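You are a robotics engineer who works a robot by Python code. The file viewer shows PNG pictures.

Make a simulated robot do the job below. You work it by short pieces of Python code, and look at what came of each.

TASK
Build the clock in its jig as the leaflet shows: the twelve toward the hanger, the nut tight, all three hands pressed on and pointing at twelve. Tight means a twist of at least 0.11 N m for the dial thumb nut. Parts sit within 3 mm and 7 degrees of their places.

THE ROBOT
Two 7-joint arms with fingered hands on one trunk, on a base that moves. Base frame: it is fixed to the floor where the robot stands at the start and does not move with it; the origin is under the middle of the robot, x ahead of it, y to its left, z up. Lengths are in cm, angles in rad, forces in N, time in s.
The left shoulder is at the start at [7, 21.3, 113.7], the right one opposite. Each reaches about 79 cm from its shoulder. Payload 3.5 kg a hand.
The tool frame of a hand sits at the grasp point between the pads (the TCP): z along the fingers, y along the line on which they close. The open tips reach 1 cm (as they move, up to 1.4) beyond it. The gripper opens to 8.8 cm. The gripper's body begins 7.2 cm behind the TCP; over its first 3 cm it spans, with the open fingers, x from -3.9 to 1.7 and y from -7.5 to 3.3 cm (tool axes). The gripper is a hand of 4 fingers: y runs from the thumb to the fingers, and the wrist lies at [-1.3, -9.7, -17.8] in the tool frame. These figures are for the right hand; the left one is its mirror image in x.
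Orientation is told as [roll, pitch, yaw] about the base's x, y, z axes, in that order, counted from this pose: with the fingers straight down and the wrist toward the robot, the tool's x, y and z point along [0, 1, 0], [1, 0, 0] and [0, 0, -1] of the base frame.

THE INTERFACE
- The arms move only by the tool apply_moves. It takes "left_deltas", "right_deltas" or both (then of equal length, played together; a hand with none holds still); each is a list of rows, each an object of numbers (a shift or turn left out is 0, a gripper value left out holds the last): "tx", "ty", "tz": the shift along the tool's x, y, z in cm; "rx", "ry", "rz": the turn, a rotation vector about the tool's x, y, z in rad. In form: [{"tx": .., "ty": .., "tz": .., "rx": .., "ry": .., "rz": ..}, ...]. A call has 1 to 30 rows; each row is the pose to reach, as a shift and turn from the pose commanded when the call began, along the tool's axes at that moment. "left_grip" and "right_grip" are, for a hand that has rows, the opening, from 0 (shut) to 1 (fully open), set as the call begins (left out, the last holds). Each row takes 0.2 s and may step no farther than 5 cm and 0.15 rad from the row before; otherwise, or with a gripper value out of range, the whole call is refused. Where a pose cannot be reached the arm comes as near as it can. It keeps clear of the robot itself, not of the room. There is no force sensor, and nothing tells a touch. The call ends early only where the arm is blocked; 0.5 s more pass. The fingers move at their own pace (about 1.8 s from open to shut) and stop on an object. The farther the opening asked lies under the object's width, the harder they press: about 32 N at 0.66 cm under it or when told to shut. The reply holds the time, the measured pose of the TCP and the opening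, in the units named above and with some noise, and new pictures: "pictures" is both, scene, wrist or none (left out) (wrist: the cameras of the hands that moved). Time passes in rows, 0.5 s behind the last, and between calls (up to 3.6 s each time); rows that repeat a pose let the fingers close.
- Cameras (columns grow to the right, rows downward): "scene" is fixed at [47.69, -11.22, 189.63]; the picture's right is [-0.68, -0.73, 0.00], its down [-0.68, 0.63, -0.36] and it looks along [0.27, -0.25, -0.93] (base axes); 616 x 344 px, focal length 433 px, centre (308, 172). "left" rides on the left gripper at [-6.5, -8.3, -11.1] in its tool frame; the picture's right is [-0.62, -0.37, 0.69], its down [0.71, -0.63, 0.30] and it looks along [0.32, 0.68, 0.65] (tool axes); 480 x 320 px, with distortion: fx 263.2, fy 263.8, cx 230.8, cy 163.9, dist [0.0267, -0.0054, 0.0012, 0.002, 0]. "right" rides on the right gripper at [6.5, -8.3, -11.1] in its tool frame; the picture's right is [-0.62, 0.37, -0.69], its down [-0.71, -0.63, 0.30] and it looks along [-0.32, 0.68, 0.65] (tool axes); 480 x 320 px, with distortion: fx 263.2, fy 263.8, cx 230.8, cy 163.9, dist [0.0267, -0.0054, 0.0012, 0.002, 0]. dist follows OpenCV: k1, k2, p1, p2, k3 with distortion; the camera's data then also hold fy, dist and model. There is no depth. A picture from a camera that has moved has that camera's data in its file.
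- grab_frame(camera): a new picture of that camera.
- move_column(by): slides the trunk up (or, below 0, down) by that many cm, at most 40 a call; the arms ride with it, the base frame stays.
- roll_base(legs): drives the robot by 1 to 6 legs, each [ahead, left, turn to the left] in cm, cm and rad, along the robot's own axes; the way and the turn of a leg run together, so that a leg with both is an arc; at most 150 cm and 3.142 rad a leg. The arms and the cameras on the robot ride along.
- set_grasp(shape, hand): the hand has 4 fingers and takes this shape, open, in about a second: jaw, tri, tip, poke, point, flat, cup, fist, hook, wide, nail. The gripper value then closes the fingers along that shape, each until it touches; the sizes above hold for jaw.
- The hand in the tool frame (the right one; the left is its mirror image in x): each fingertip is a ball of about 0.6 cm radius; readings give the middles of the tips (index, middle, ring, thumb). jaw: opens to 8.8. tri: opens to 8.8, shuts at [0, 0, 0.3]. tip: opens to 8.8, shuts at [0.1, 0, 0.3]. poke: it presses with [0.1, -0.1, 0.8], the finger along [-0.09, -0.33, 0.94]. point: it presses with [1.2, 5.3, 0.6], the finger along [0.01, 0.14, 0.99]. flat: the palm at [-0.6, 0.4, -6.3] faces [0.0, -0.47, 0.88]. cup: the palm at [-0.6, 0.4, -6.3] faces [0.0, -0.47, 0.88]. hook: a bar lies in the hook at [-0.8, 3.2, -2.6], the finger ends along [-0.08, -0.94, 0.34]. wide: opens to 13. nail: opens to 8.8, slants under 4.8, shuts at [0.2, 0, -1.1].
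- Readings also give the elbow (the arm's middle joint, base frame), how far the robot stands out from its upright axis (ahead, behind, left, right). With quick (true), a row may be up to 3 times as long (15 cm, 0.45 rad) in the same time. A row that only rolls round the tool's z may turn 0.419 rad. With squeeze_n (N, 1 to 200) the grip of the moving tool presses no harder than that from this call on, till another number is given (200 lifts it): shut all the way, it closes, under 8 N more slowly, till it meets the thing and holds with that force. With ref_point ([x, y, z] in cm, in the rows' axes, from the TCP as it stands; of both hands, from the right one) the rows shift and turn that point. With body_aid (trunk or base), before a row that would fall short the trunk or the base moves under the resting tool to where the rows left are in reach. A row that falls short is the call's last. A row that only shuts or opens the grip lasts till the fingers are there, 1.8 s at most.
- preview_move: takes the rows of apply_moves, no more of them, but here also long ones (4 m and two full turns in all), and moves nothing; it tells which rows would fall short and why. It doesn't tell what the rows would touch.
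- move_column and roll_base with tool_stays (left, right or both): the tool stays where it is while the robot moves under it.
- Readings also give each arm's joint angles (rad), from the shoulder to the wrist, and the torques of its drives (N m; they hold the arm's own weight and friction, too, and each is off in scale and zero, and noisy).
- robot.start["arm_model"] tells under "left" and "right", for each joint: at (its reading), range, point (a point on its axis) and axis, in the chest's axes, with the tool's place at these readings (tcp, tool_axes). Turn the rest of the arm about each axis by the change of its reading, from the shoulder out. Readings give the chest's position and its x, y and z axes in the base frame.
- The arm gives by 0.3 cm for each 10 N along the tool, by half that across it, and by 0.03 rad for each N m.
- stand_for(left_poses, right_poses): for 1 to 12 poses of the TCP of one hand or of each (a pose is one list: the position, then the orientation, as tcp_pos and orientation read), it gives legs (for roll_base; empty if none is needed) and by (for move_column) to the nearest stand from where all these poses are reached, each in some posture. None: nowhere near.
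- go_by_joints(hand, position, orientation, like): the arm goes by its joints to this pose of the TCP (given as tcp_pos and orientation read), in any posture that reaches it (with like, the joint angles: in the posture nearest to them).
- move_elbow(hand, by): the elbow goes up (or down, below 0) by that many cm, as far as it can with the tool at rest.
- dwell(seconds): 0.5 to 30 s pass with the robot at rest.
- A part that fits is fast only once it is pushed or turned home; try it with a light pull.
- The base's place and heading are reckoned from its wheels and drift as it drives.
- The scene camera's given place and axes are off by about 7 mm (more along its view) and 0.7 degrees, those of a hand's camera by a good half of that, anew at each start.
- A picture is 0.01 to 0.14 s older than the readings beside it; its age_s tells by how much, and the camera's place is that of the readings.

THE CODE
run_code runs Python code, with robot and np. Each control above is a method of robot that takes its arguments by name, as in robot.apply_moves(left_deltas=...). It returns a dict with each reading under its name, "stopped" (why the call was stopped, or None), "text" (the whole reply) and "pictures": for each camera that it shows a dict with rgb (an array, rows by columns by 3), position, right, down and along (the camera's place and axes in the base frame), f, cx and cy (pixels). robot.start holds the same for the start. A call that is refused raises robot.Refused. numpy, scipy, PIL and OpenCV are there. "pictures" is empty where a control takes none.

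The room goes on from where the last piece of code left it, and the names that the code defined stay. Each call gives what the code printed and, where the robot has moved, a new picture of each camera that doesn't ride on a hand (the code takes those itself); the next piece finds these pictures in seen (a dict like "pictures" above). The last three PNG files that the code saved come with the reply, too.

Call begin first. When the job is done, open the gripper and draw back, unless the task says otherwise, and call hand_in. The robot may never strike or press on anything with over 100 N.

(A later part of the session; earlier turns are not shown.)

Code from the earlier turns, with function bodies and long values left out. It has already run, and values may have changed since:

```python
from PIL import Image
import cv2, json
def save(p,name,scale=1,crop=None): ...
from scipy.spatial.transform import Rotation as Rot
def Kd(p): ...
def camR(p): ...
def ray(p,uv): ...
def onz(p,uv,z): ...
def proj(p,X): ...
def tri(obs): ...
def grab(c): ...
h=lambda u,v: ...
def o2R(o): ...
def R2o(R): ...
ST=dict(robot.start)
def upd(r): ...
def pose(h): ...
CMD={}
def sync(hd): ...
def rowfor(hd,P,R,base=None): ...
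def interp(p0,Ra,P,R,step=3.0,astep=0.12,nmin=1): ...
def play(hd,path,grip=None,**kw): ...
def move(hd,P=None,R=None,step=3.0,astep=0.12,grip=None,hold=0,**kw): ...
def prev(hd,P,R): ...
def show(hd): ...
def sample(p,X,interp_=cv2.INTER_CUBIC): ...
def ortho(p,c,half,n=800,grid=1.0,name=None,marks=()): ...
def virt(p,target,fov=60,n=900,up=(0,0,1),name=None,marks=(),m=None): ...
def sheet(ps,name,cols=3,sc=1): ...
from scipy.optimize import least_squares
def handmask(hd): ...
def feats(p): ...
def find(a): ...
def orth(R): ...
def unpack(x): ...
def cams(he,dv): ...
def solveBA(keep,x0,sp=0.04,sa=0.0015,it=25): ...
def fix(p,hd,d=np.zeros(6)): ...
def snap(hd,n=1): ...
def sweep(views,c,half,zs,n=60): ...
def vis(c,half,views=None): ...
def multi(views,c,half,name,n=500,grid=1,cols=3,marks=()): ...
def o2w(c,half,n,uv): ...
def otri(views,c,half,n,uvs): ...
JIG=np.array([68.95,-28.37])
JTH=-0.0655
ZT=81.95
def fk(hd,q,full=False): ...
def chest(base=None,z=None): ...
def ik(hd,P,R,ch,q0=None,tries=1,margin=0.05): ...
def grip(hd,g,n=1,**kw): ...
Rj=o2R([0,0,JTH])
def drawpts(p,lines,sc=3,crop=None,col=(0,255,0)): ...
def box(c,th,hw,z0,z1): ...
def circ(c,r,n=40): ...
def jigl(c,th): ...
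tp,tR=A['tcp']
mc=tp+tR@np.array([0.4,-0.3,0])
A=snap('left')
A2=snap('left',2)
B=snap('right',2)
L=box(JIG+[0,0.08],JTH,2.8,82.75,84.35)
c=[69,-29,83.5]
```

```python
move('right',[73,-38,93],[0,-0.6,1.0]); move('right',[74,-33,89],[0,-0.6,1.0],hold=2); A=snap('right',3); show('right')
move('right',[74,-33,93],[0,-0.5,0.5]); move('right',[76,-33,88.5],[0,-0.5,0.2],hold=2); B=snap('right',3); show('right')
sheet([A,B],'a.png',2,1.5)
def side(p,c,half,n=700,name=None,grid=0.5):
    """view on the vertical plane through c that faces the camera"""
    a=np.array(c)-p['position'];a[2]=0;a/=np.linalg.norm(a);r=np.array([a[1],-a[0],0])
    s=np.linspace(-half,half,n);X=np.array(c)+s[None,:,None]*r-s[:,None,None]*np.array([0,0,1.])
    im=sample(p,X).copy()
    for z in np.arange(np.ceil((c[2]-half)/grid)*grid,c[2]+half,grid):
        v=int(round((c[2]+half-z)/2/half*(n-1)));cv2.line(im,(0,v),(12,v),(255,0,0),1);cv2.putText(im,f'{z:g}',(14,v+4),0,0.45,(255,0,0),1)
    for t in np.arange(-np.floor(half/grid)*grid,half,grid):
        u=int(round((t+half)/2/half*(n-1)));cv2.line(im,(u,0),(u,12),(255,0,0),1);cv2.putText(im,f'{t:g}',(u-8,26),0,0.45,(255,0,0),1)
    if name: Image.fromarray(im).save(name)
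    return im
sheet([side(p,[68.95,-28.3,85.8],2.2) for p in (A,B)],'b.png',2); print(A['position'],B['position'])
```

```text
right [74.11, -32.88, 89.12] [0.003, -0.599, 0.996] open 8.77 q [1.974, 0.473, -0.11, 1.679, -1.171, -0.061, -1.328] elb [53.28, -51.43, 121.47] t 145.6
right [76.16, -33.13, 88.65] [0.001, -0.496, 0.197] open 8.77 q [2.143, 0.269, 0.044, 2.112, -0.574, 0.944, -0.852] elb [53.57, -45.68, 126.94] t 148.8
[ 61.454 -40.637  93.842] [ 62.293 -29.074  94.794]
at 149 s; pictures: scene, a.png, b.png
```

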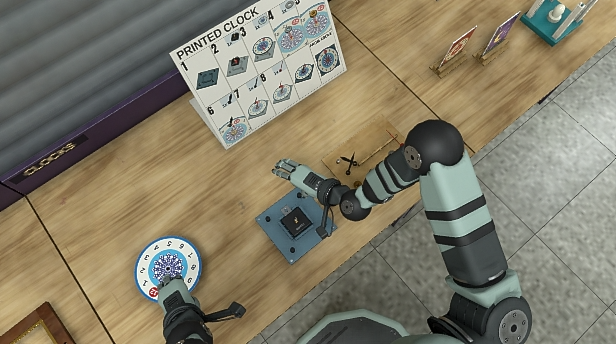

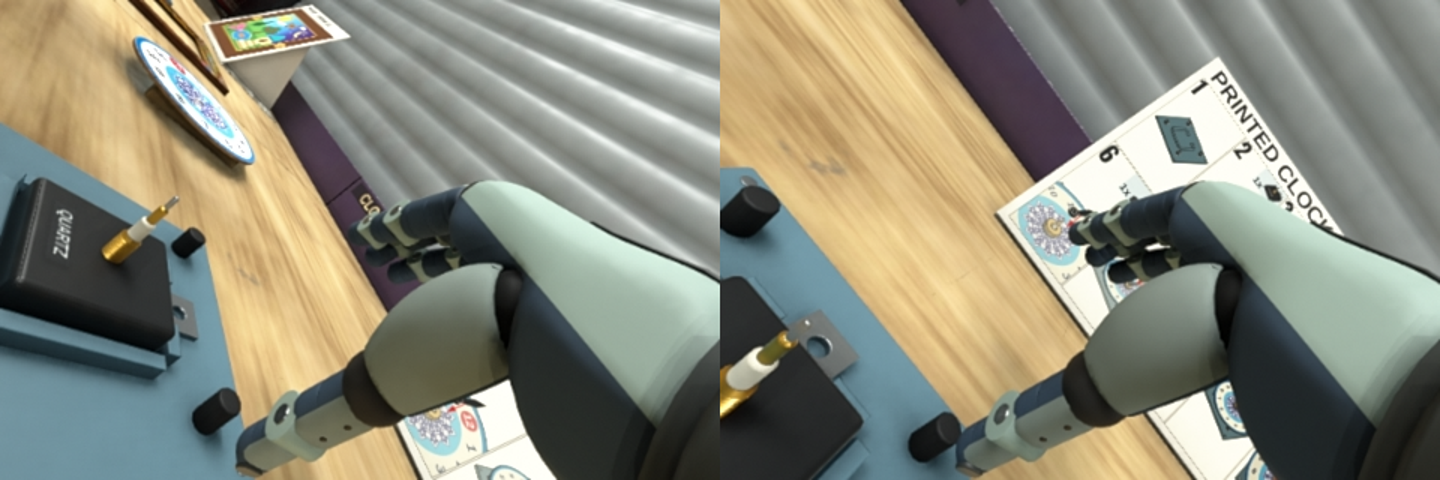

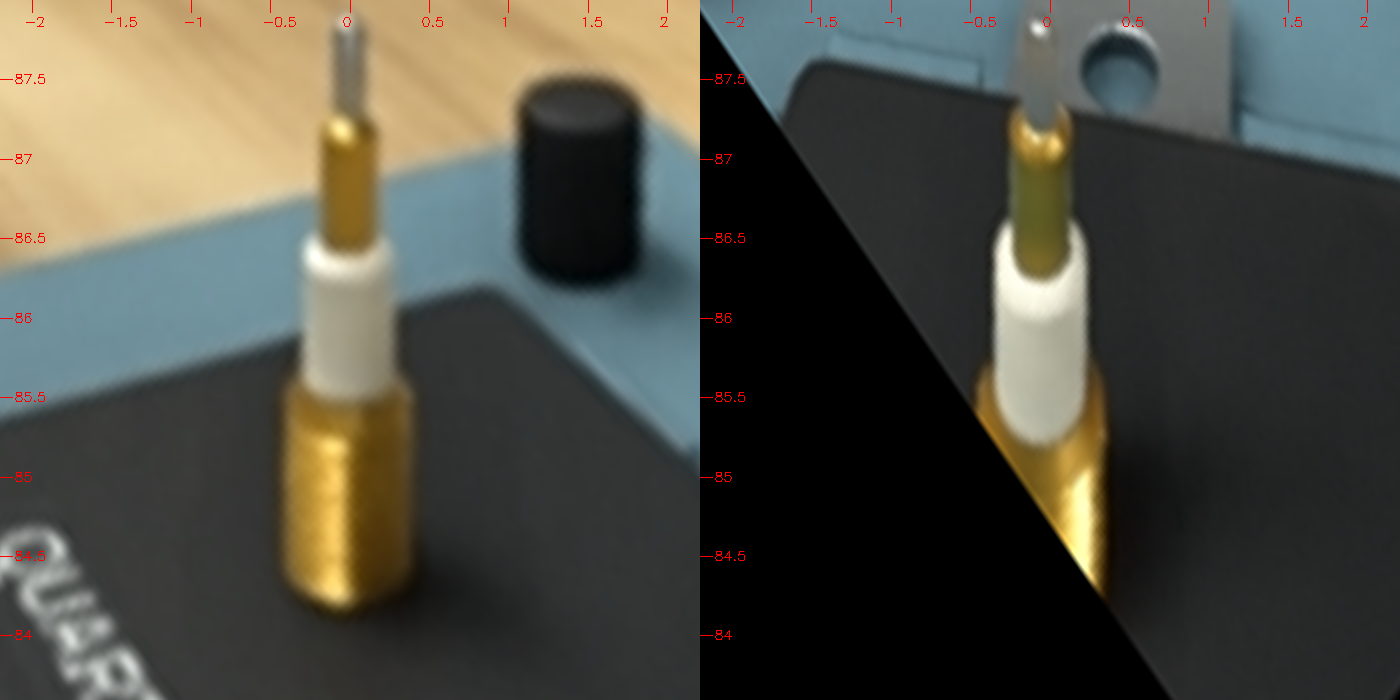

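```python
SH=np.array([68.95,-28.27])
move('right',[76,-33,94],[0,-0.5,0.5]); move('left',[66,16,104],Rj)
for P,o in [([86,-14,88],[0,-0.8,1.0]),([84,-16,88],[0,-0.75,1.2])]: print(prev('right',P,o)[:300])
move('right',[84,-20,94],[0,-0.75,1.2]); move('right',[86,-14,88],[0,-0.8,1.2],hold=2);A=snap('right',3); show('right'); print(A['position'])
save(A,'a.png',2); virt(A,[81,1.9,83],50,1200,name='b.png',m=500);
```

```text
every row is in reach
right fingertips at the last pose, as now bent (base frame): [[87.6, -10.9, 91.5], [88.8, -11.5, 91.5], [89.9, -12.4, 91.7], [84.2, -17.0, 84.5]]
every row is in reach
right fingertips at the last pose, as now bent (base frame): [[85.0, -12.5, 91.3], [86.3, -12.8, 91.3], [87.6, -13.5, 91.5], [82.8, -19.5, 84.6]]
right [86.22, -14.16, 88.16] [-0.006, -0.801, 1.202] open 8.77 q [1.358, 0.091, 0.438, 0.504, -1.098, -0.286, -0.833] elb [56.63, -39.33, 105.08] t 156.8
[ 75.066 -24.749  90.158]
at 157 s; pictures: scene, a.png, b.png
```

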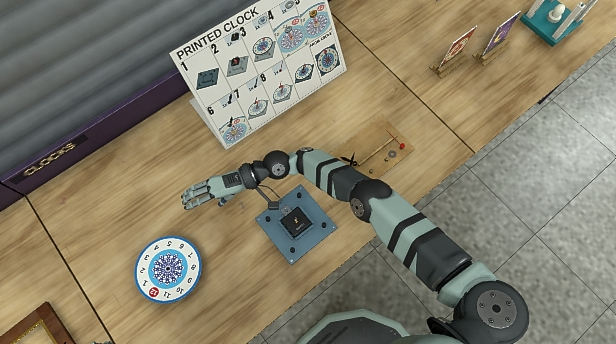

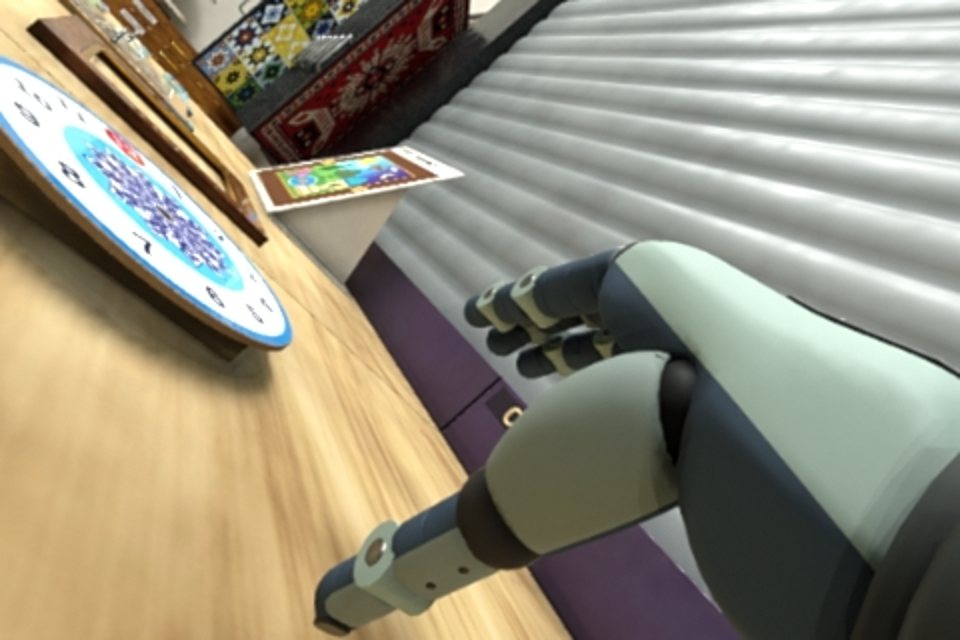

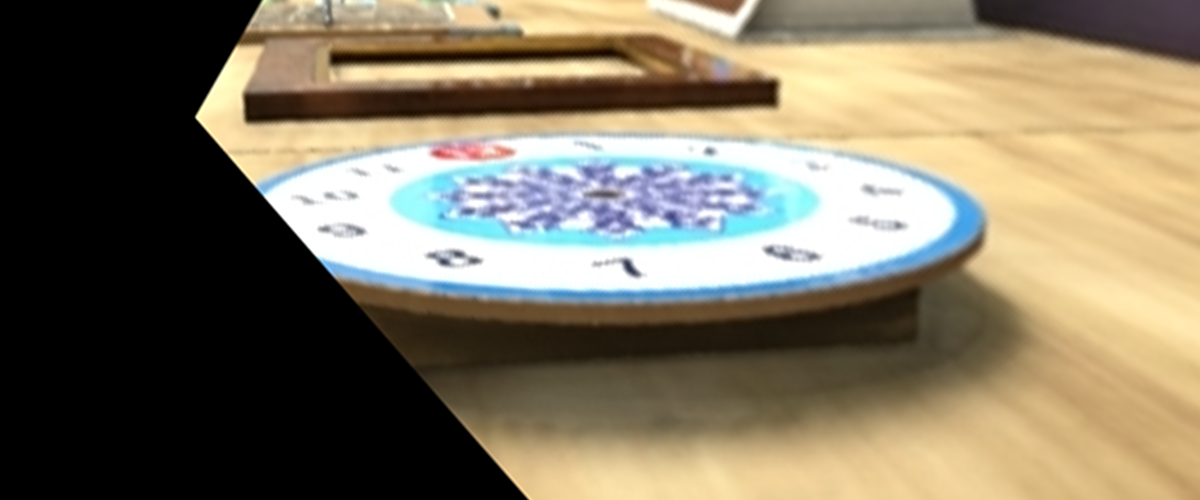

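```python
q=virt(A,[81,1.9,83],50,1200,m=500)
print(onz(q,(916,340),ZT),onz(q,(600,357),ZT),onz(q,(450,366),ZT))
print(onz(q,(620,305),84.12), onz(q,(603,195),84.12))
save(side(A,[79.5,-6,83.5],2),'a.png')
move('right',[86,-14,97],[0,-0.8,1.2]); move('right',[76,-28,102],[0,0,0.3])
move('left',[78,6,95],[0,0,-0.5],hold=1); B=snap('left',2)
ortho(B,[81,2,84.12],9,900,1,'b.png');
```

```text
[86.463 -2.433 81.95 ] [80.119 -2.055 81.95 ] [77.269 -1.937 81.95 ]
[79.632 -5.707 84.12 ] [81.178  2.396 84.12 ]
at 164 s; pictures: scene, a.png, b.png
```

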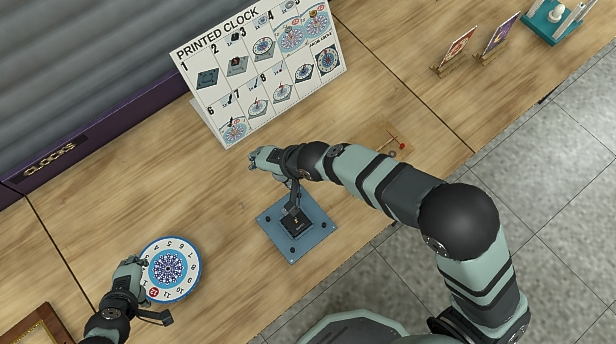

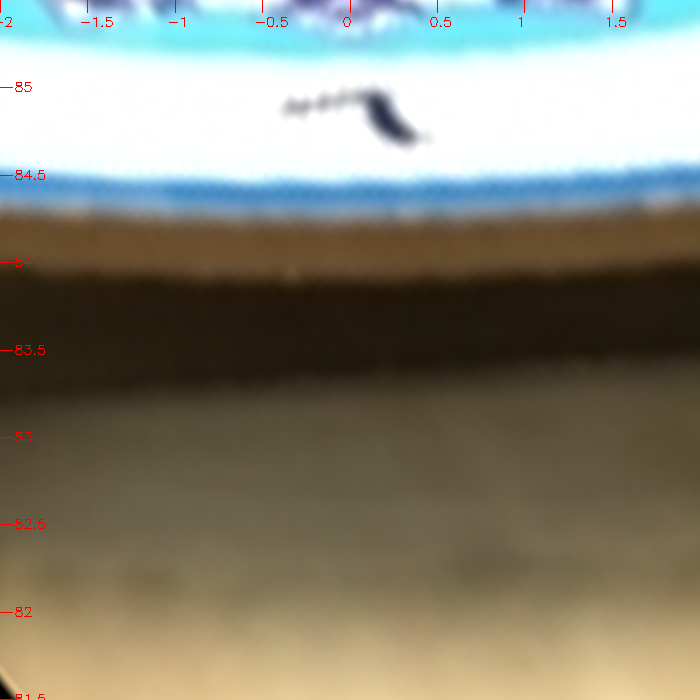

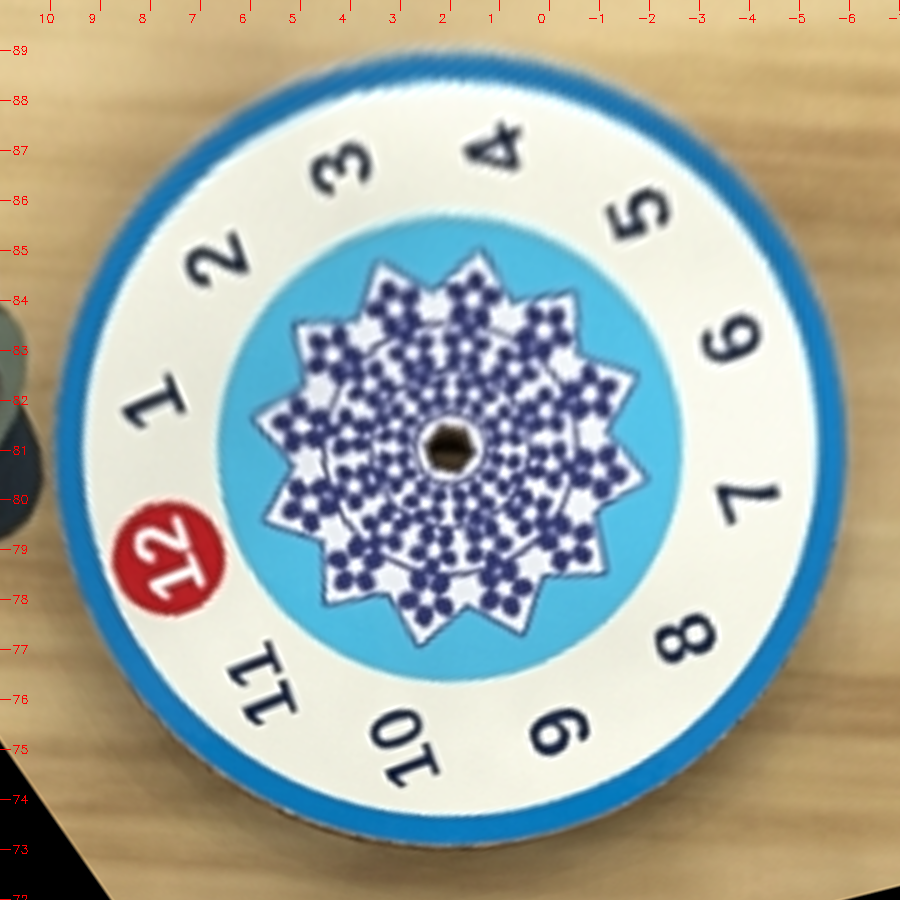

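```python
move('left',[78,12,97],[0,0,-0.2],grip=0.8); move('right',[78,-14,99],[0,0,0.0],grip=0.8,hold=3)
print(ST['left_fingertips'],ST['right_fingertips'])
def play2(pl,pr,gl=None,gr=None,**kw):
    for i in range(0,len(pl),30):
        a=dict(left_deltas=[rowfor('left',P,R) for P,R in pl[i:i+30]],right_deltas=[rowfor('right',P,R) for P,R in pr[i:i+30]])
        if gl is not None:a['left_grip']=gl
        if gr is not None:a['right_grip']=gr
        r=upd(robot.apply_moves(**a,**kw)); CMD['left']=pl[i:i+30][-1];CMD['right']=pr[i:i+30][-1]
        for hd in CMD:
            p,R=pose(hd);e=np.linalg.norm(p-CMD[hd][0])
            if e>1 or r['stopped']:
                print('!!',hd,e,r['text'][:400])
                if r['stopped']: sync('left');sync('right')
                return r
    return r
TIPS={hd:np.array(ST[hd+'_fingertips']) for hd in('left','right')}
TILT=0.38
def asm(C,psi,gap):
    """hand poses for dial centre C (z = tip height), assembly yaw psi, radial gap (negative squeezes)"""
    out=[]
    for hd,s in(('left',1),('right',-1)):
        i,t=TIPS[hd][0],TIPS[hd][3]; R=o2R([-s*TILT,0,0]); d=R@(i-t); dl=-np.arctan2(d[1],d[0]); R=o2R([-s*TILT,0,dl])
        m=R@(i+t)/2; hc=np.linalg.norm(d[:2])/2
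        off=np.array([0,s*(np.sqrt(8.6**2-hc**2)+gap),0])-m; Rz=Rot.from_euler('z',psi).as_matrix()
        out.append((np.array(C)+Rz@off,Rz@R))
    return out
def prev2(L,R): return robot.preview_move(left_deltas=[rowfor('left',*x) for x in L],right_deltas=[rowfor('right',*x) for x in R])['text']
DC=np.array([81.05,2.0,83.7])
seq=[asm(DC+[0,0,6],0,1.5),asm(DC+[0,0,6],0.4,1.5),asm(DC,0.4,0),asm(DC,-0.4,0),asm([75,-13,90],-0.2,0),asm([69,-28.3,90],-0.1,0),asm([69,-28.3,84.3],-0.1,0)]
print(prev2([s[0] for s in seq],[s[1] for s in seq]))
for s in seq: print([ (x[0],R2o(x[1])) for x in s])
```

```text
[[-0.54, 4.11, 0.26], [0.91, 4.11, 0.18], [2.39, 4.12, 0.02], [-0.01, -4.16, 0.19]] [[0.55, 4.12, 0.41], [-0.88, 4.15, 0.33], [-2.36, 4.1, -0.03], [0.01, -4.26, 0.36]]
every row is in reach
left fingertips at the last pose, as now bent (base frame): [[73.9, -21.1, 84.4], [74.0, -19.8, 83.8], [74.0, -18.4, 83.6], [65.6, -20.3, 84.3]]
right fingertips at the last pose, as now bent (base frame): [[72.5, -36.3, 84.4], [72.3, -37.7, 84.0], [72.0, -39.1, 83.8], [64.2, -35.5, 84.3]]
[(array([81.054, 11.376, 89.807]), array([-0.38 ,  0.   ,  0.063])), (array([81.095, -7.412, 89.954]), array([ 0.38 ,  0.   , -0.062]))]
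[(array([77.402, 10.637, 89.807]), array([-0.38 ,  0.   ,  0.463])), (array([84.757, -6.652, 89.954]), array([0.38 , 0.   , 0.338]))]
[(array([77.986,  9.256, 83.807]), array([-0.38 ,  0.   ,  0.463])), (array([84.173, -5.27 , 83.954]), array([0.38 , 0.   , 0.338]))]
[(array([84.121,  9.253, 83.807]), array([-0.38 ,  0.   , -0.337])), (array([78.01 , -5.305, 83.954]), array([ 0.38 ,  0.   , -0.462]))]
[(array([76.568, -5.282, 90.107]), array([-0.38 ,  0.   , -0.137])), (array([ 73.472, -20.763,  90.254]), array([ 0.38 ,  0.   , -0.262]))]
[(array([ 69.79 , -20.464,  90.107]), array([-0.38 ,  0.   , -0.037])), (array([ 68.255, -36.177,  90.254]), array([ 0.38 ,  0.   , -0.162]))]
[(array([ 69.79 , -20.464,  84.407]), array([-0.38 ,  0.   , -0.037])), (array([ 68.255, -36.177,  84.554]), array([ 0.38 ,  0.   , -0.162]))]
at 167 s; pictures: scene
```

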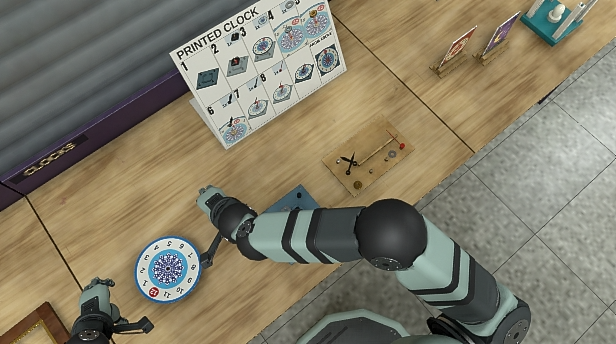

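```python
# dial template: frame with +x toward the twelve
def dial_pts(step=0.08,rmax=7.75):
    g=np.arange(-8,8.001,step);u,v=np.meshgrid(g,g);m=(u*u+v*v<rmax**2)&(u*u+v*v>0.62**2);return np.c_[u[m],v[m],np.zeros(m.sum())]
im=ortho(B,[81,2,84.12],9,900,0).astype(float)
red=(im[...,0]>140)&(im[...,1]<70); ys,xs=np.nonzero(red); (cx_,cy_),_=cv2.minEnclosingCircle(np.c_[xs,ys].astype('f4')); tw=o2w([81,2,84.12],9,900,(cx_,cy_))
lb=((im[...,2]>170)&(im[...,0]<130)&(im[...,1]>160)); ys,xs=np.nonzero(lb); rr=np.hypot(xs-450,ys-450); k=rr<260
hull=cv2.convexHull(np.c_[xs[k],ys[k]].astype('f4')); el=cv2.fitEllipse(hull); dc=o2w([81,2,84.12],9,900,el[0]); print(dc,np.array(el[1])*18/899,tw)
DTH=np.arctan2(*(tw-dc)[1::-1]); print(DTH)
DP=dial_pts()
def samp(img,uv): 
    from scipy.ndimage import map_coordinates
    return np.stack([map_coordinates(img[...,k],[uv[:,1],uv[:,0]],order=1,mode='nearest') for k in range(img.shape[2])],1)
TN=400
g=np.linspace(-8.5,8.5,TN);X=np.zeros((TN,TN,3));X[...,0]=g[None,:];X[...,1]=g[:,None]; X=X@Rot.from_euler('z',DTH).as_matrix().T+dc
TEMPL=sample(B,X).astype('f4')
def dialfit(views,c,th,tilt=(0,0),fixz=False,verbose=True):
    x=np.r_[c,tilt,th].astype(float); P=DP[::3]
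    def W(x): return P@(Rot.from_rotvec([x[3],x[4],0])*Rot.from_euler('z',x[5])).as_matrix().T+x[:3]
    for sig in(0.5,0.25,0.1,0.03):
        data=[]
        for p in views:
            ppc=p['f']/np.linalg.norm(x[:3]-p['position'])
            img=cv2.GaussianBlur(p['rgb'].astype('f4'),(0,0),max(0.3,sig*ppc))
            t=samp(cv2.GaussianBlur(TEMPL,(0,0),max(0.3,sig*TN/17)),(P[:,:2]+8.5)/17*(TN-1))
            uv=proj(p,W(x)); H,Wd=img.shape[:2]; ok=(uv[:,0]>3)&(uv[:,0]<Wd-4)&(uv[:,1]>3)&(uv[:,1]<H-4)
            if 'hand' in p:
                mk=cv2.erode(handmask(p['hand']),np.ones((9,9),'u1')); ok[ok]&=mk[uv[ok,1].astype(int),uv[ok,0].astype(int)]>0
            if ok.sum()<200: continue
            s=samp(img,uv[ok]); gain=np.median(s/(t[ok]+1),0); data.append((p,img,t[ok]*gain,ok))
        def res(x):
            Wx=W(x); r=[(samp(img,proj(p,Wx[ok]))-t).ravel()/20 for p,img,t,ok in data]
            return np.concatenate(r+[[(x[2]-c[2])*(3000 if fixz else 0),(x[3]-tilt[0])*(3e4 if fixz else 0),(x[4]-tilt[1])*(3e4 if fixz else 0)]])
        def jac(x):
            r0=res(x);return np.stack([(res(x+np.eye(6)[k]*e)-r0)/e for k,e in enumerate([.01,.01,.01,.002,.002,.002])],1)
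        def loss(z):
            rho=np.stack([np.log1p(z),1/(1+z),-1/(1+z)**2]); rho[0,-3:]=z[-3:];rho[1,-3:]=1;rho[2,-3:]=0; return rho
        s=least_squares(res,x,jac,loss=loss,max_nfev=15,x_scale=[1,1,1,.15,.15,.15]); x=s.x
    if verbose: print('dial',x,'med res',round(float(np.median(np.abs(s.fun))),2))
    return x
dialfit([B],dc+[.2,.1,0],DTH+.03)
def go2(a,step=3,astep=0.12,hold=1,**kw):
    n=max(len(interp(*CMD[hd],*a[k],step,astep)) for k,hd in enumerate(('left','right')))
    pl,pr=[interp(*CMD[hd],*a[k],step,astep,n) for k,hd in enumerate(('left','right'))]
    return play2(pl+[pl[-1]]*hold,pr+[pr[-1]]*hold,**kw)
DC=np.r_[dc[:2],83.7]
go2(asm(DC+[0,0,7],0.5,1.2)); go2(asm(DC,0.5,1.0),step=1.5,hold=2); show('left');show('right')
A=snap('left',2);B2=snap('right',2); sheet([A,B2],'a.png',2,1.6)
xl=dialfit([A],dc,DTH);xr=dialfit([B2],dc,DTH)
```

```text
[81.01   2.005 84.12 ] [9.247 9.255] [78.823  7.639 84.12 ]
1.9410156278562165
dial [81.011  2.005 84.119  0.    -0.     1.941] med res 0.06
left [76.81, 9.85, 83.86] [-0.379, -0.003, 0.56] open 6.92 q [1.873, 0.991, 0.84, 2.0, 0.661, 0.682, -0.047] elb [49.96, 28.85, 117.42] t 170.8
right [85.41, -5.99, 84.09] [0.38, -0.002, 0.44] open 7.23 q [1.71, -0.215, 0.494, 0.86, -0.047, -0.3, -0.188] elb [57.82, -30.34, 115.5] t 170.8
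dial [80.82   1.992 84.201  0.004 -0.002  1.942] med res 0.39
dial [80.905  1.966 84.185  0.004 -0.     1.94 ] med res 0.32
at 172 s; pictures: scene, a.png
```

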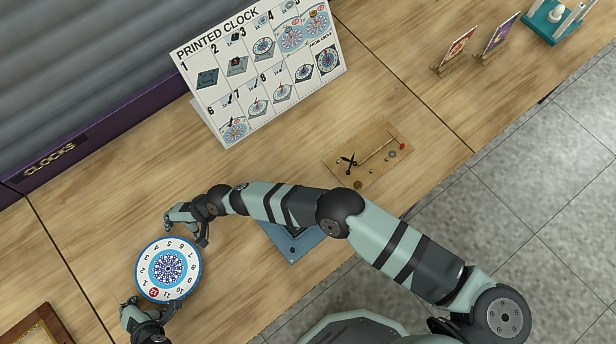

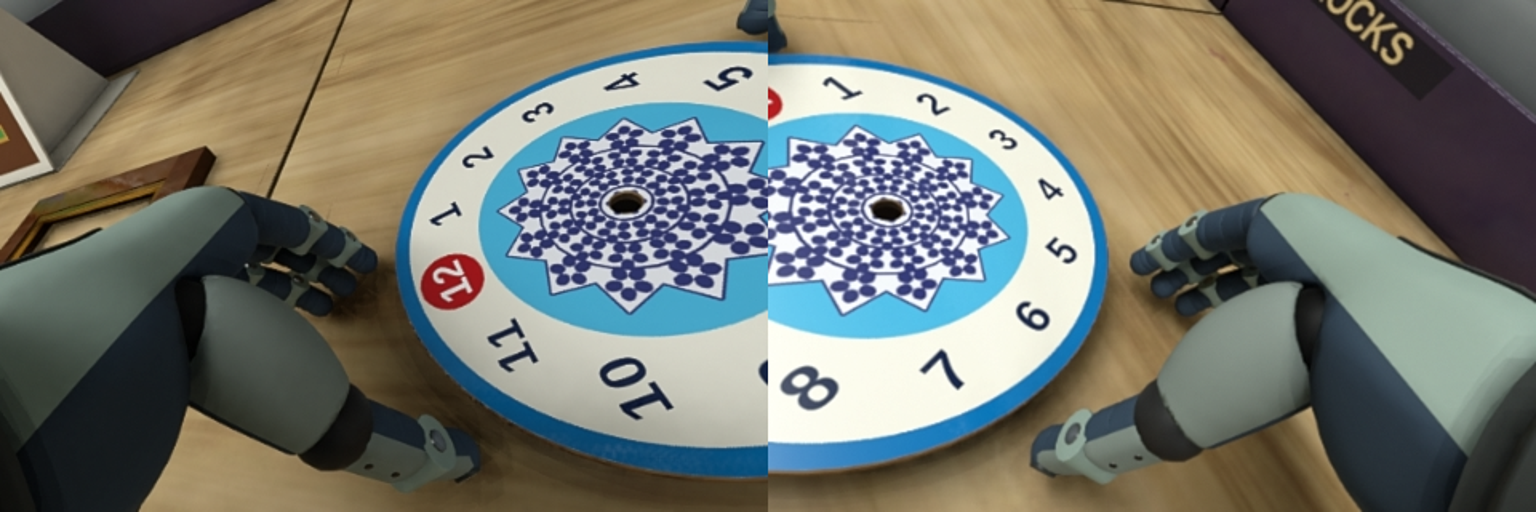

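```python
DC=np.array([80.87,1.98,83.7])
go2(asm(DC,0.5,0.2),step=0.4,hold=0);go2(asm(DC,0.5,-0.25),step=0.15,hold=2)
def rep2():
    for hd in('left','right'): print(hd,'err',pose(hd)[0]-CMD[hd][0],Rot.from_matrix(pose(hd)[1]@CMD[hd][1].T).as_rotvec(),ST[hd+'_fingertips'][0],ST[hd+'_fingertips'][3])
rep2(); A=snap('left');B2=snap('right'); x=dialfit([A],xl[:3],DTH);x=dialfit([B2],xr[:3],DTH)
go2(asm(DC+[0,0,0.8],0.5,-0.25),step=0.3,hold=2); rep2()
A=snap('left');B2=snap('right'); x=dialfit([A],xl[:3]+[0,0,.8],DTH);x=dialfit([B2],xr[:3]+[0,0,.8],DTH)
sheet([A,B2],'a.png',2,1.6)
```

```text
left err [0.033 0.056 0.153] [ 0.002 -0.002 -0.003] [-0.54, 4.11, 0.26] [-0.01, -4.16, 0.19]
right err [ 0.077 -0.197  0.006] [ 0.001 -0.002  0.002] [0.55, 4.12, 0.41] [0.01, -4.26, 0.36]
dial [81.046  2.182 84.123  0.005 -0.002  1.933] med res 0.49
dial [80.96   1.851 84.159  0.004 -0.001  1.931] med res 0.34
left err [0.143 0.136 0.143] [ 0.004 -0.004 -0.003] [-0.54, 4.11, 0.26] [-0.01, -4.16, 0.19]
right err [ 0.147 -0.137  0.106] [ 0.001 -0.002  0.002] [0.49, 4.16, 0.39] [-0.03, -4.2, 0.16]
dial [81.025  2.263 84.221  0.004 -0.     1.931] med res 0.57
dial [81.073  2.195 84.277  0.005  0.001  1.931] med res 0.37
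at 178 s; pictures: scene, a.png
```

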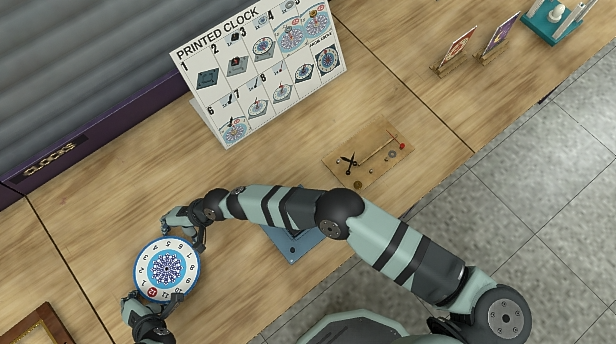

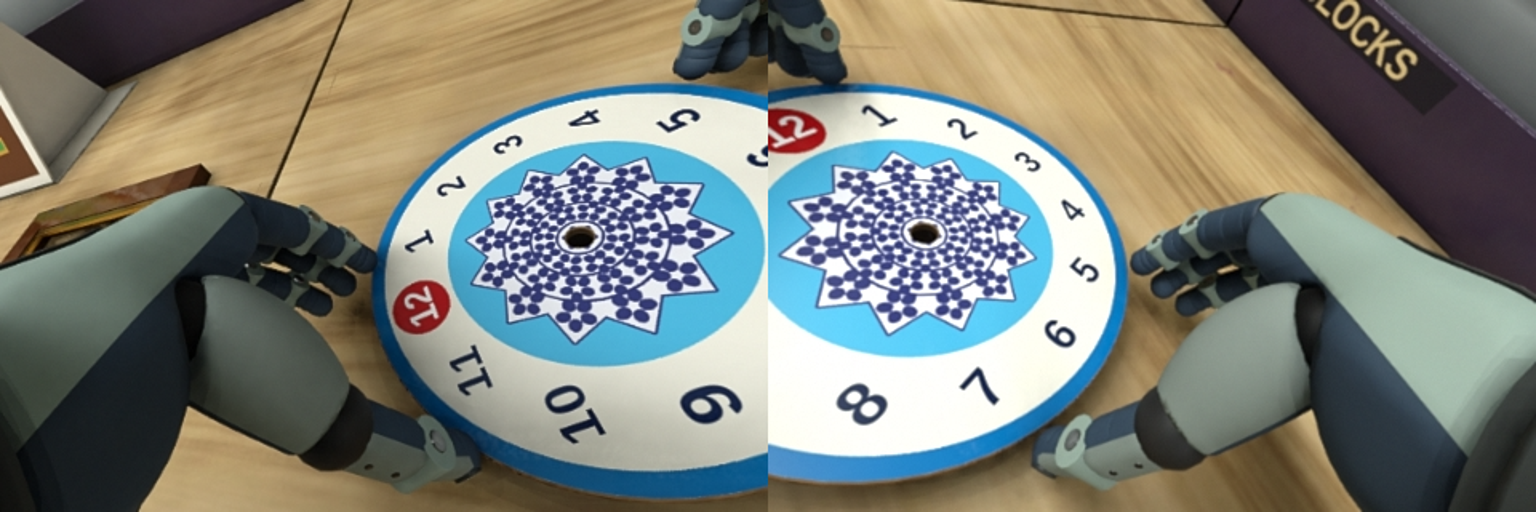

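```python
DC=np.array([80.95,2.05,83.45])
go2(asm(DC+[0,0,1.05],0.5,0.6),step=0.5,hold=0);go2(asm(DC,0.5,0.6),step=0.5,hold=0)
go2(asm(DC,0.5,-0.55),step=0.2,hold=2);rep2()
go2(asm(DC+[0,0,0.8],0.5,-0.55),step=0.3,hold=2); rep2()
A=snap('left');B2=snap('right'); x=dialfit([A],xl[:3]+[0,0,.6],DTH);x=dialfit([B2],xr[:3]+[0,0,.6],DTH)
sheet([A,B2],'a.png',2,1.6)
```

```text
left err [0.149 0.199 0.153] [ 0.002 -0.002 -0.002] [-0.45, 4.17, 0.32] [0.0, -4.2, 0.33]
right err [ 0.251 -0.111  0.096] [ 0.001 -0.002  0.001] [0.55, 4.02, 0.34] [-0.09, -4.23, 0.29]
left err [0.099 0.249 0.013] [ 0.003 -0.003 -0.002] [-0.42, 3.78, 0.47] [0.12, -3.53, 0.31]
right err [ 0.281 -0.181  0.146] [ 0.001 -0.002  0.001] [0.43, 4.19, 0.27] [0.09, -4.23, 0.27]
dial [81.34   2.197 85.436  0.035  0.009  1.873] med res 0.43
dial [81.469  2.232 85.444  0.03   0.022  1.88 ] med res 0.35
at 184 s; pictures: scene, a.png
```

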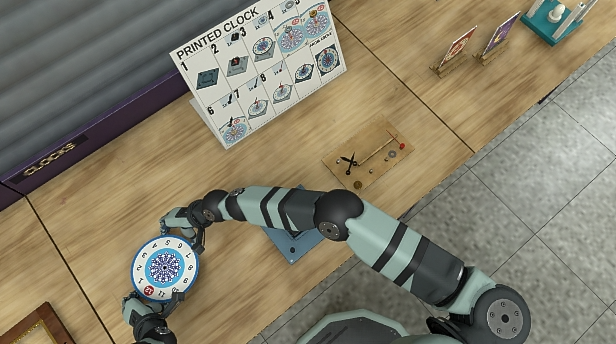

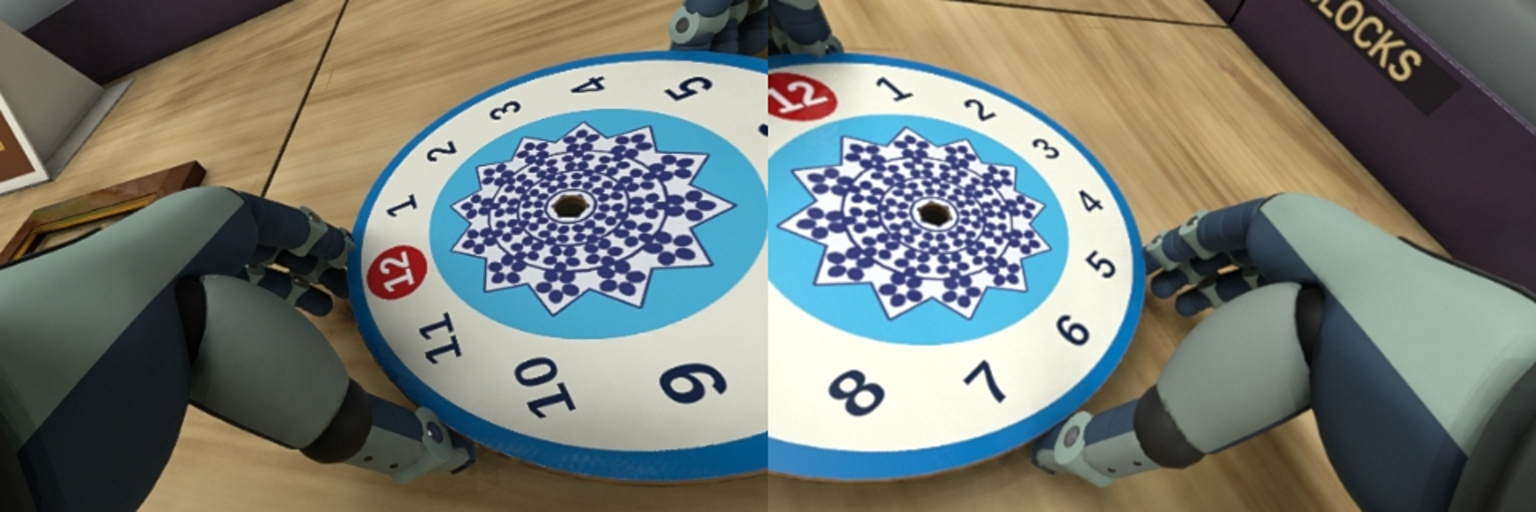

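```python
def path2(keys,n):
    (c0,p0,g0),(c1,p1,g1)=keys; L=[asm(np.array(c0)+(np.array(c1)-c0)*t,p0+(p1-p0)*t,g0+(g1-g0)*t) for t in np.arange(1,n+1)/n]; L.append(L[-1]); return [a[0] for a in L],[a[1] for a in L]
C1=DC+[0,0,0.8]
play2(*path2([(C1,0.5,-0.55),(C1,-0.5,-0.55)],16)); rep2()
A=snap('left');B2=snap('right'); x=dialfit([A],[81.2,2,85.4],0.875);x=dialfit([B2],[81.2,2,85.4],0.875)
sheet([A,B2],'a.png',2,1.6)
```

```text
left err [-0.046  0.143  0.193] [ 0.005 -0.005 -0.006] [-0.52, 4.14, 0.26] [-0.03, -4.05, 0.23]
right err [ 0.15  -0.168  0.166] [-0.001  0.003  0.005] [0.49, 4.09, 0.42] [-0.03, -4.29, 0.33]
dial [81.117  2.107 85.279  0.043 -0.05   0.888] med res 0.58
dial [81.223  1.971 85.48   0.039 -0.049  0.888] med res 0.81
at 189 s; pictures: scene, a.png
```

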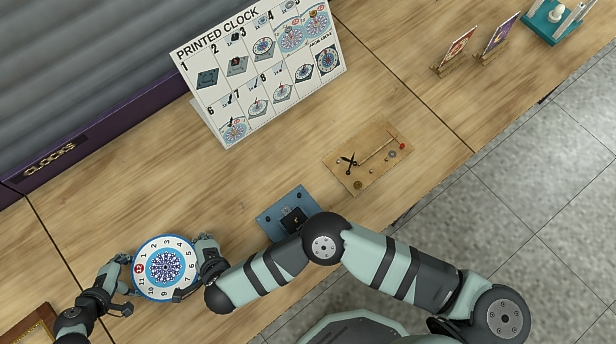

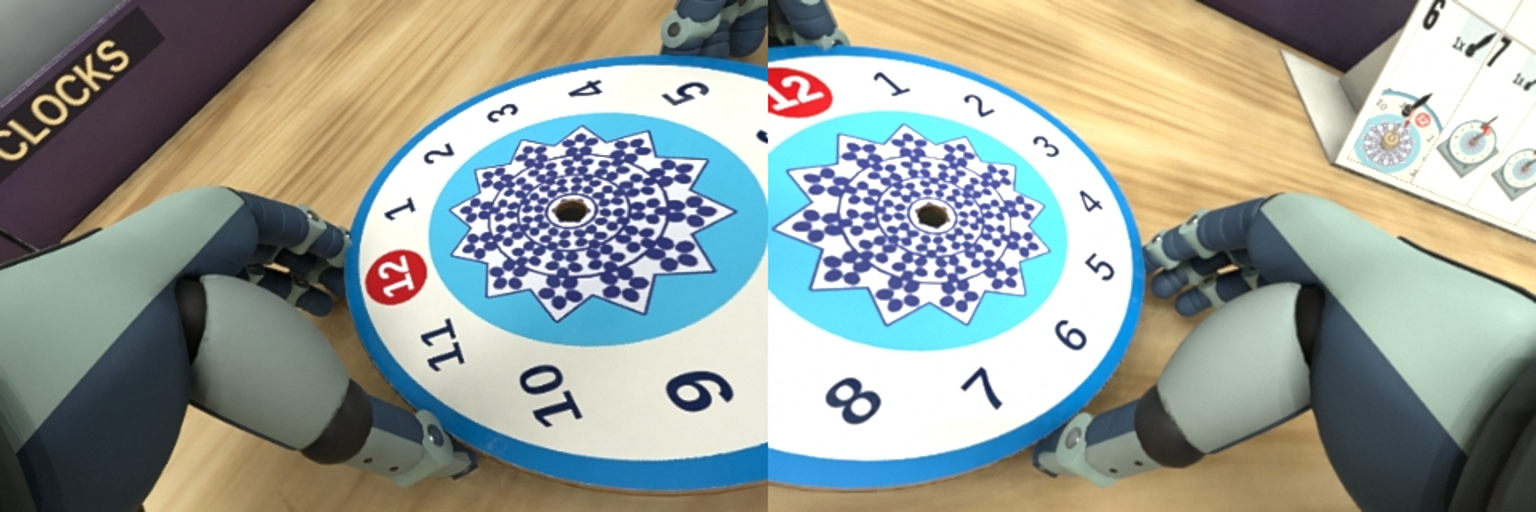

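```python
play2(*path2([(C1,-0.5,-0.55),(DC,-0.5,-0.55)],3)); play2(*path2([(DC,-0.5,-0.55),(DC,-0.5,1.0)],8))
DC1=DC+[0,0,0.3]
play2(*path2([(DC1,-0.5,1.0),(DC1,0.6,1.0)],12))
A=snap('left');B2=snap('right'); xl=dialfit([A],[81,2,84.15],0.888);xr=dialfit([B2],[81,2,84.15],0.888)
sheet([A,B2],'a.png',2,1.6); rep2()
seq=[asm([75,-13,90],0.1,-.5),asm([69,-28.3,90],-0.36,-.5),asm([69,-28.3,84.1],-0.36,-.5)]
print(prev2([s[0] for s in seq],[s[1] for s in seq]))
```

```text
dial [81.236  1.946 84.176  0.002 -0.003  0.886] med res 0.41
dial [81.261  2.008 84.146  0.001 -0.002  0.886] med res 0.34
left err [0.109 0.062 0.063] [-0.    -0.001 -0.001] [-0.52, 4.14, 0.26] [-0.05, -4.17, 0.28]
right err [ 0.421 -0.08   0.006] [ 0.001  0.001 -0.   ] [0.49, 4.09, 0.42] [0.0, -4.28, 0.26]
every row is in reach
left fingertips at the last pose, as now bent (base frame): [[75.4, -23.1, 84.2], [75.8, -21.9, 83.6], [76.2, -20.5, 83.4], [67.6, -20.2, 84.0]]
right fingertips at the last pose, as now bent (base frame): [[70.5, -36.5, 84.2], [70.0, -37.7, 83.8], [69.4, -39.0, 83.6], [62.7, -33.5, 84.1]]
at 196 s; pictures: scene, a.png
```

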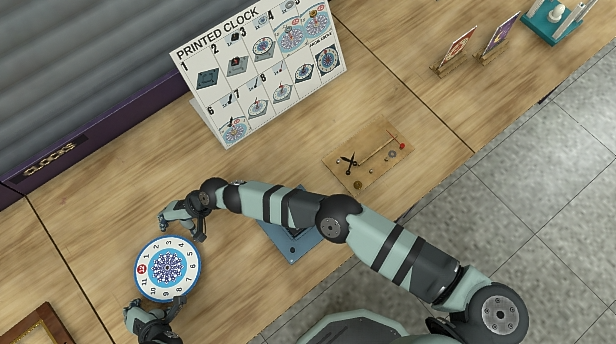

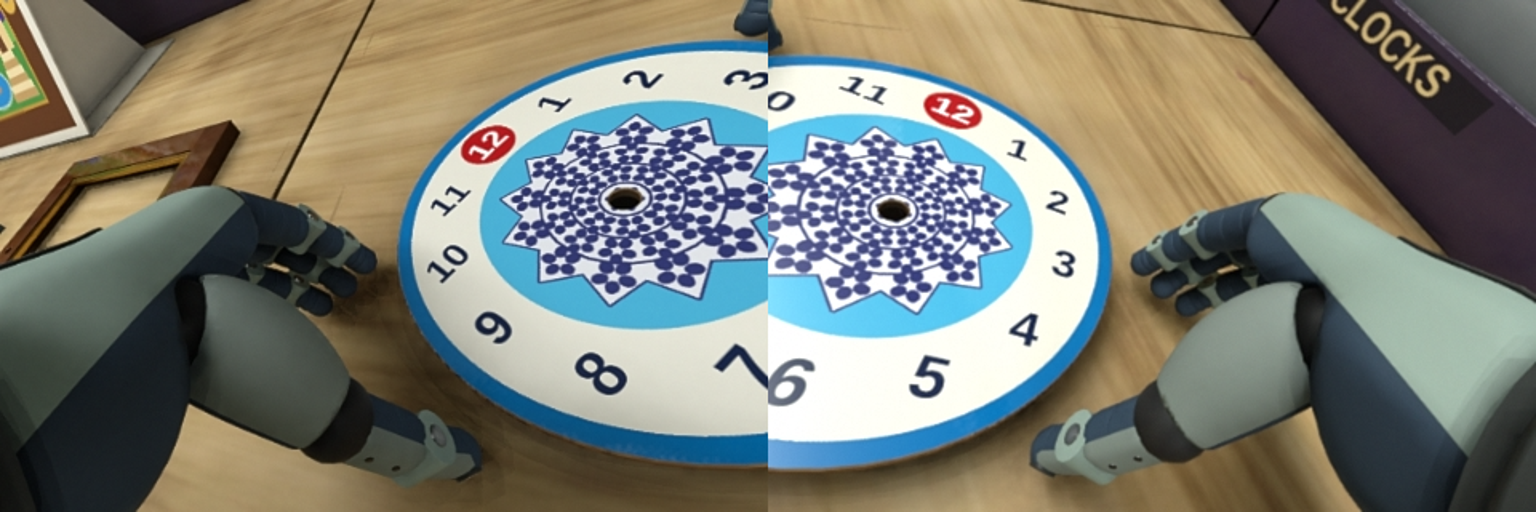

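```python
def sync(hd,n=3):
    ps=[];Rs=[]
    for i in range(n):
        if i: upd(robot.dwell(seconds=0.5))
        p,R=pose(hd);ps.append(p);Rs.append(R)
    CMD[hd]=(np.mean(ps,0),Rot.from_matrix(Rs).mean().as_matrix())
sync('left');sync('right')
DC=np.array([81.25,1.98,83.55])
go2(asm(DC,0.6,0.6),step=0.5,hold=0)
go2(asm(DC,0.6,-0.58),step=0.2,hold=2);rep2()
C1=DC+[0,0,1.0]
play2(*path2([(DC,0.6,-0.58),(C1,0.6,-0.58)],4))
A=snap('left');B2=snap('right'); x=dialfit([A],[81.2,2,85.4],0.886);x=dialfit([B2],[81.2,2,85.4],0.886);rep2()
sheet([A,B2],'a.png',2,1.6)
```

```text
left err [0.007 0.176 0.003] [ 0.002 -0.001 -0.001] [-0.5, 4.21, 0.31] [0.06, -4.37, 0.17]
right err [-0.237 -0.244  0.036] [-0.     0.    -0.002] [0.5, 4.16, 0.29] [-0.07, -4.28, 0.2]
dial [81.108  2.065 85.331 -0.001 -0.003  0.904] med res 0.57
dial [81.24   2.032 85.443 -0.007  0.002  0.905] med res 0.34
left err [-0.093  0.086 -0.087] [ 0.004  0.    -0.001] [-0.51, 4.15, 0.25] [0.01, -4.15, 0.17]
right err [-0.187 -0.284  0.156] [-0.002 -0.001 -0.002] [0.53, 4.1, 0.34] [-0.09, -4.22, 0.19]
at 204 s; pictures: scene, a.png
```

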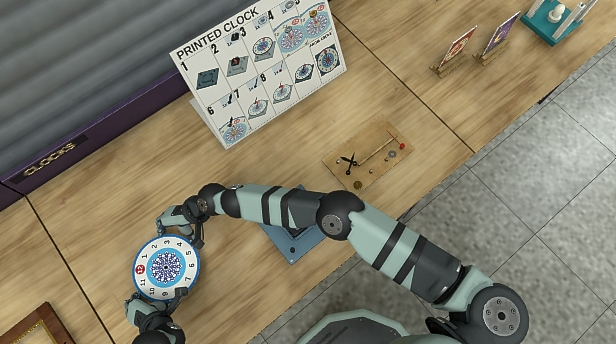

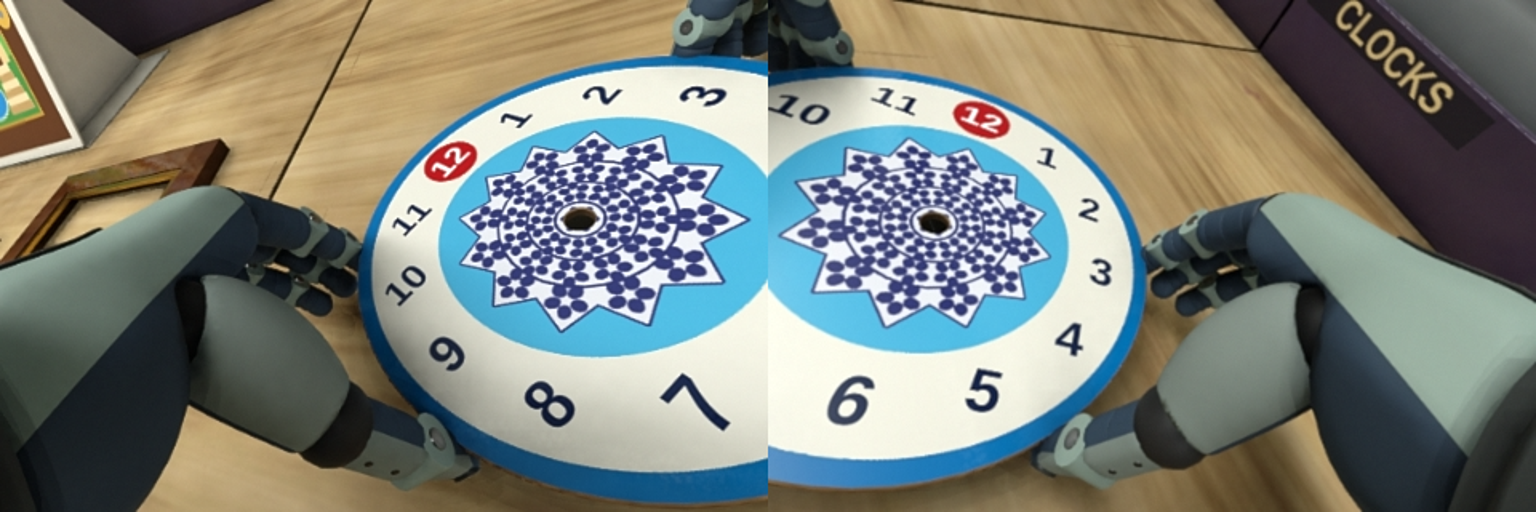

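```python
AS=[C1,0.6,-0.58]
def goasm(C,psi,gap,n):
    global AS
    r=play2(*path2([AS,(np.array(C,float),psi,gap)],n)); AS=[np.array(C,float),psi,gap]; return r
def dchk(dz=0.85,th=None,n=1):
    global A,B2
    A=snap('left',n);B2=snap('right',n); th=AS[1]+0.304 if th is None else th
    xl=dialfit([A],AS[0]+[0,0,dz],th);xr=dialfit([B2],AS[0]+[0,0,dz],th); print(' rel',(xl[:3]+xr[:3])/2-AS[0]); return xl,xr
goasm(C1,-0.37,-0.62,16); dchk();rep2()
goasm([79,-3,86.5],-0.37,-0.62,8); dchk();rep2()
sheet([A,B2],'a.png',2,1.6)
```

```text
dial [81.203  2.012 85.396  0.01  -0.004 -0.061] med res 0.77
dial [81.113  1.738 85.635  0.012  0.004 -0.063] med res 0.55
 rel [-0.092 -0.105  0.966]
left err [-0.007  0.066  0.053] [ 0.005 -0.002  0.   ] [-0.46, 4.0, 0.29] [0.02, -4.28, 0.2]
right err [-0.365 -0.335  0.166] [ 0.002 -0.006 -0.001] [0.5, 4.09, 0.3] [-0.06, -4.23, 0.18]
dial [79.036 -2.871 87.388  0.012 -0.007 -0.062] med res 0.64
dial [78.897 -3.011 87.682  0.013  0.014 -0.064] med res 0.69
 rel [-0.033  0.059  1.035]
left err [-0.057  0.066 -0.017] [ 0.003 -0.004 -0.002] [-0.42, 4.18, 0.39] [-0.04, -4.08, 0.22]
right err [-0.445 -0.055  0.096] [-0.002 -0.002 -0.   ] [0.5, 4.09, 0.3] [-0.01, -4.05, 0.26]
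at 212 s; pictures: scene, a.png
```

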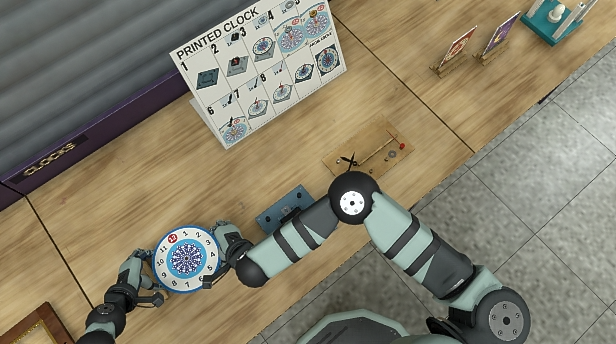

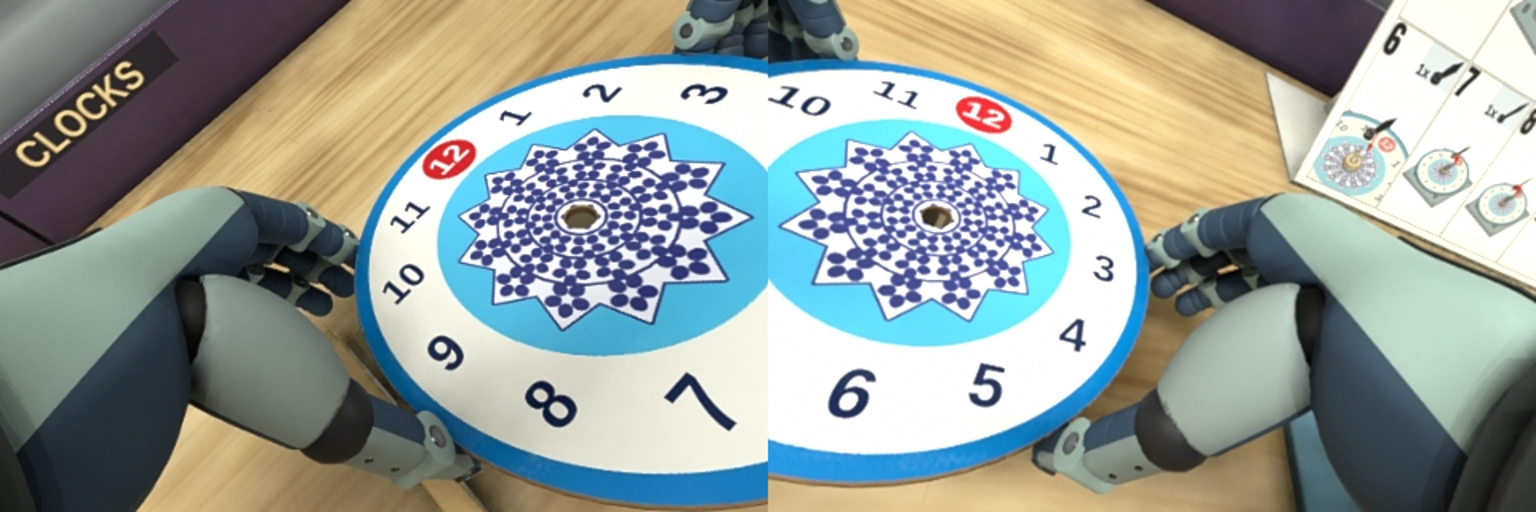

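```python
goasm([75,-9,90.2],-0.37,-0.62,10); dchk();rep2()
goasm([71,-20,90.2],-0.37,-0.62,12); dchk();rep2()
goasm([69.0,-28.3,90.2],-0.37,-0.62,10); xl,xr=dchk();rep2()
sheet([drawpts(p,jigl(SH,JTH),2) for p in (A,B2)],'a.png',2,0.85)
```

```text
dial [74.835 -8.932 91.201  0.006 -0.    -0.059] med res 0.72
dial [74.864 -9.01  91.367  0.004  0.016 -0.057] med res 0.64
 rel [-0.15   0.029  1.084]
left err [0.093 0.136 0.073] [ 0.004 -0.002 -0.002] [-0.53, 4.06, 0.36] [0.05, -4.22, 0.38]
right err [-0.335 -0.025  0.036] [-0.001 -0.002 -0.   ] [0.5, 4.09, 0.3] [0.0, -4.12, 0.16]
dial [ 70.809 -20.039  91.249   0.007   0.01   -0.053] med res 0.71
dial [ 70.87  -20.238  91.247   0.001   0.014  -0.058] med res 0.77
 rel [-0.161 -0.139  1.048]
left err [-0.017 -0.024 -0.057] [ 0.006 -0.004 -0.004] [-0.52, 4.17, 0.26] [-0.04, -4.08, 0.37]
right err [-0.405 -0.125  0.166] [-0.001 -0.002 -0.   ] [0.5, 4.09, 0.3] [0.07, -4.22, 0.35]
dial [ 68.822 -28.198  91.332   0.008   0.021  -0.053] med res 0.59
dial [ 68.911 -28.236  91.309   0.011   0.021  -0.053] med res 0.55
 rel [-0.134  0.083  1.121]
left err [ 0.053  0.166 -0.077] [ 0.006 -0.004 -0.002] [-0.51, 4.09, 0.35] [-0.01, -4.21, 0.19]
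right err [-0.335 -0.135  0.056] [ 0.001 -0.003 -0.   ] [0.55, 4.15, 0.39] [0.04, -4.22, 0.24]
at 224 s; pictures: scene, a.png
```

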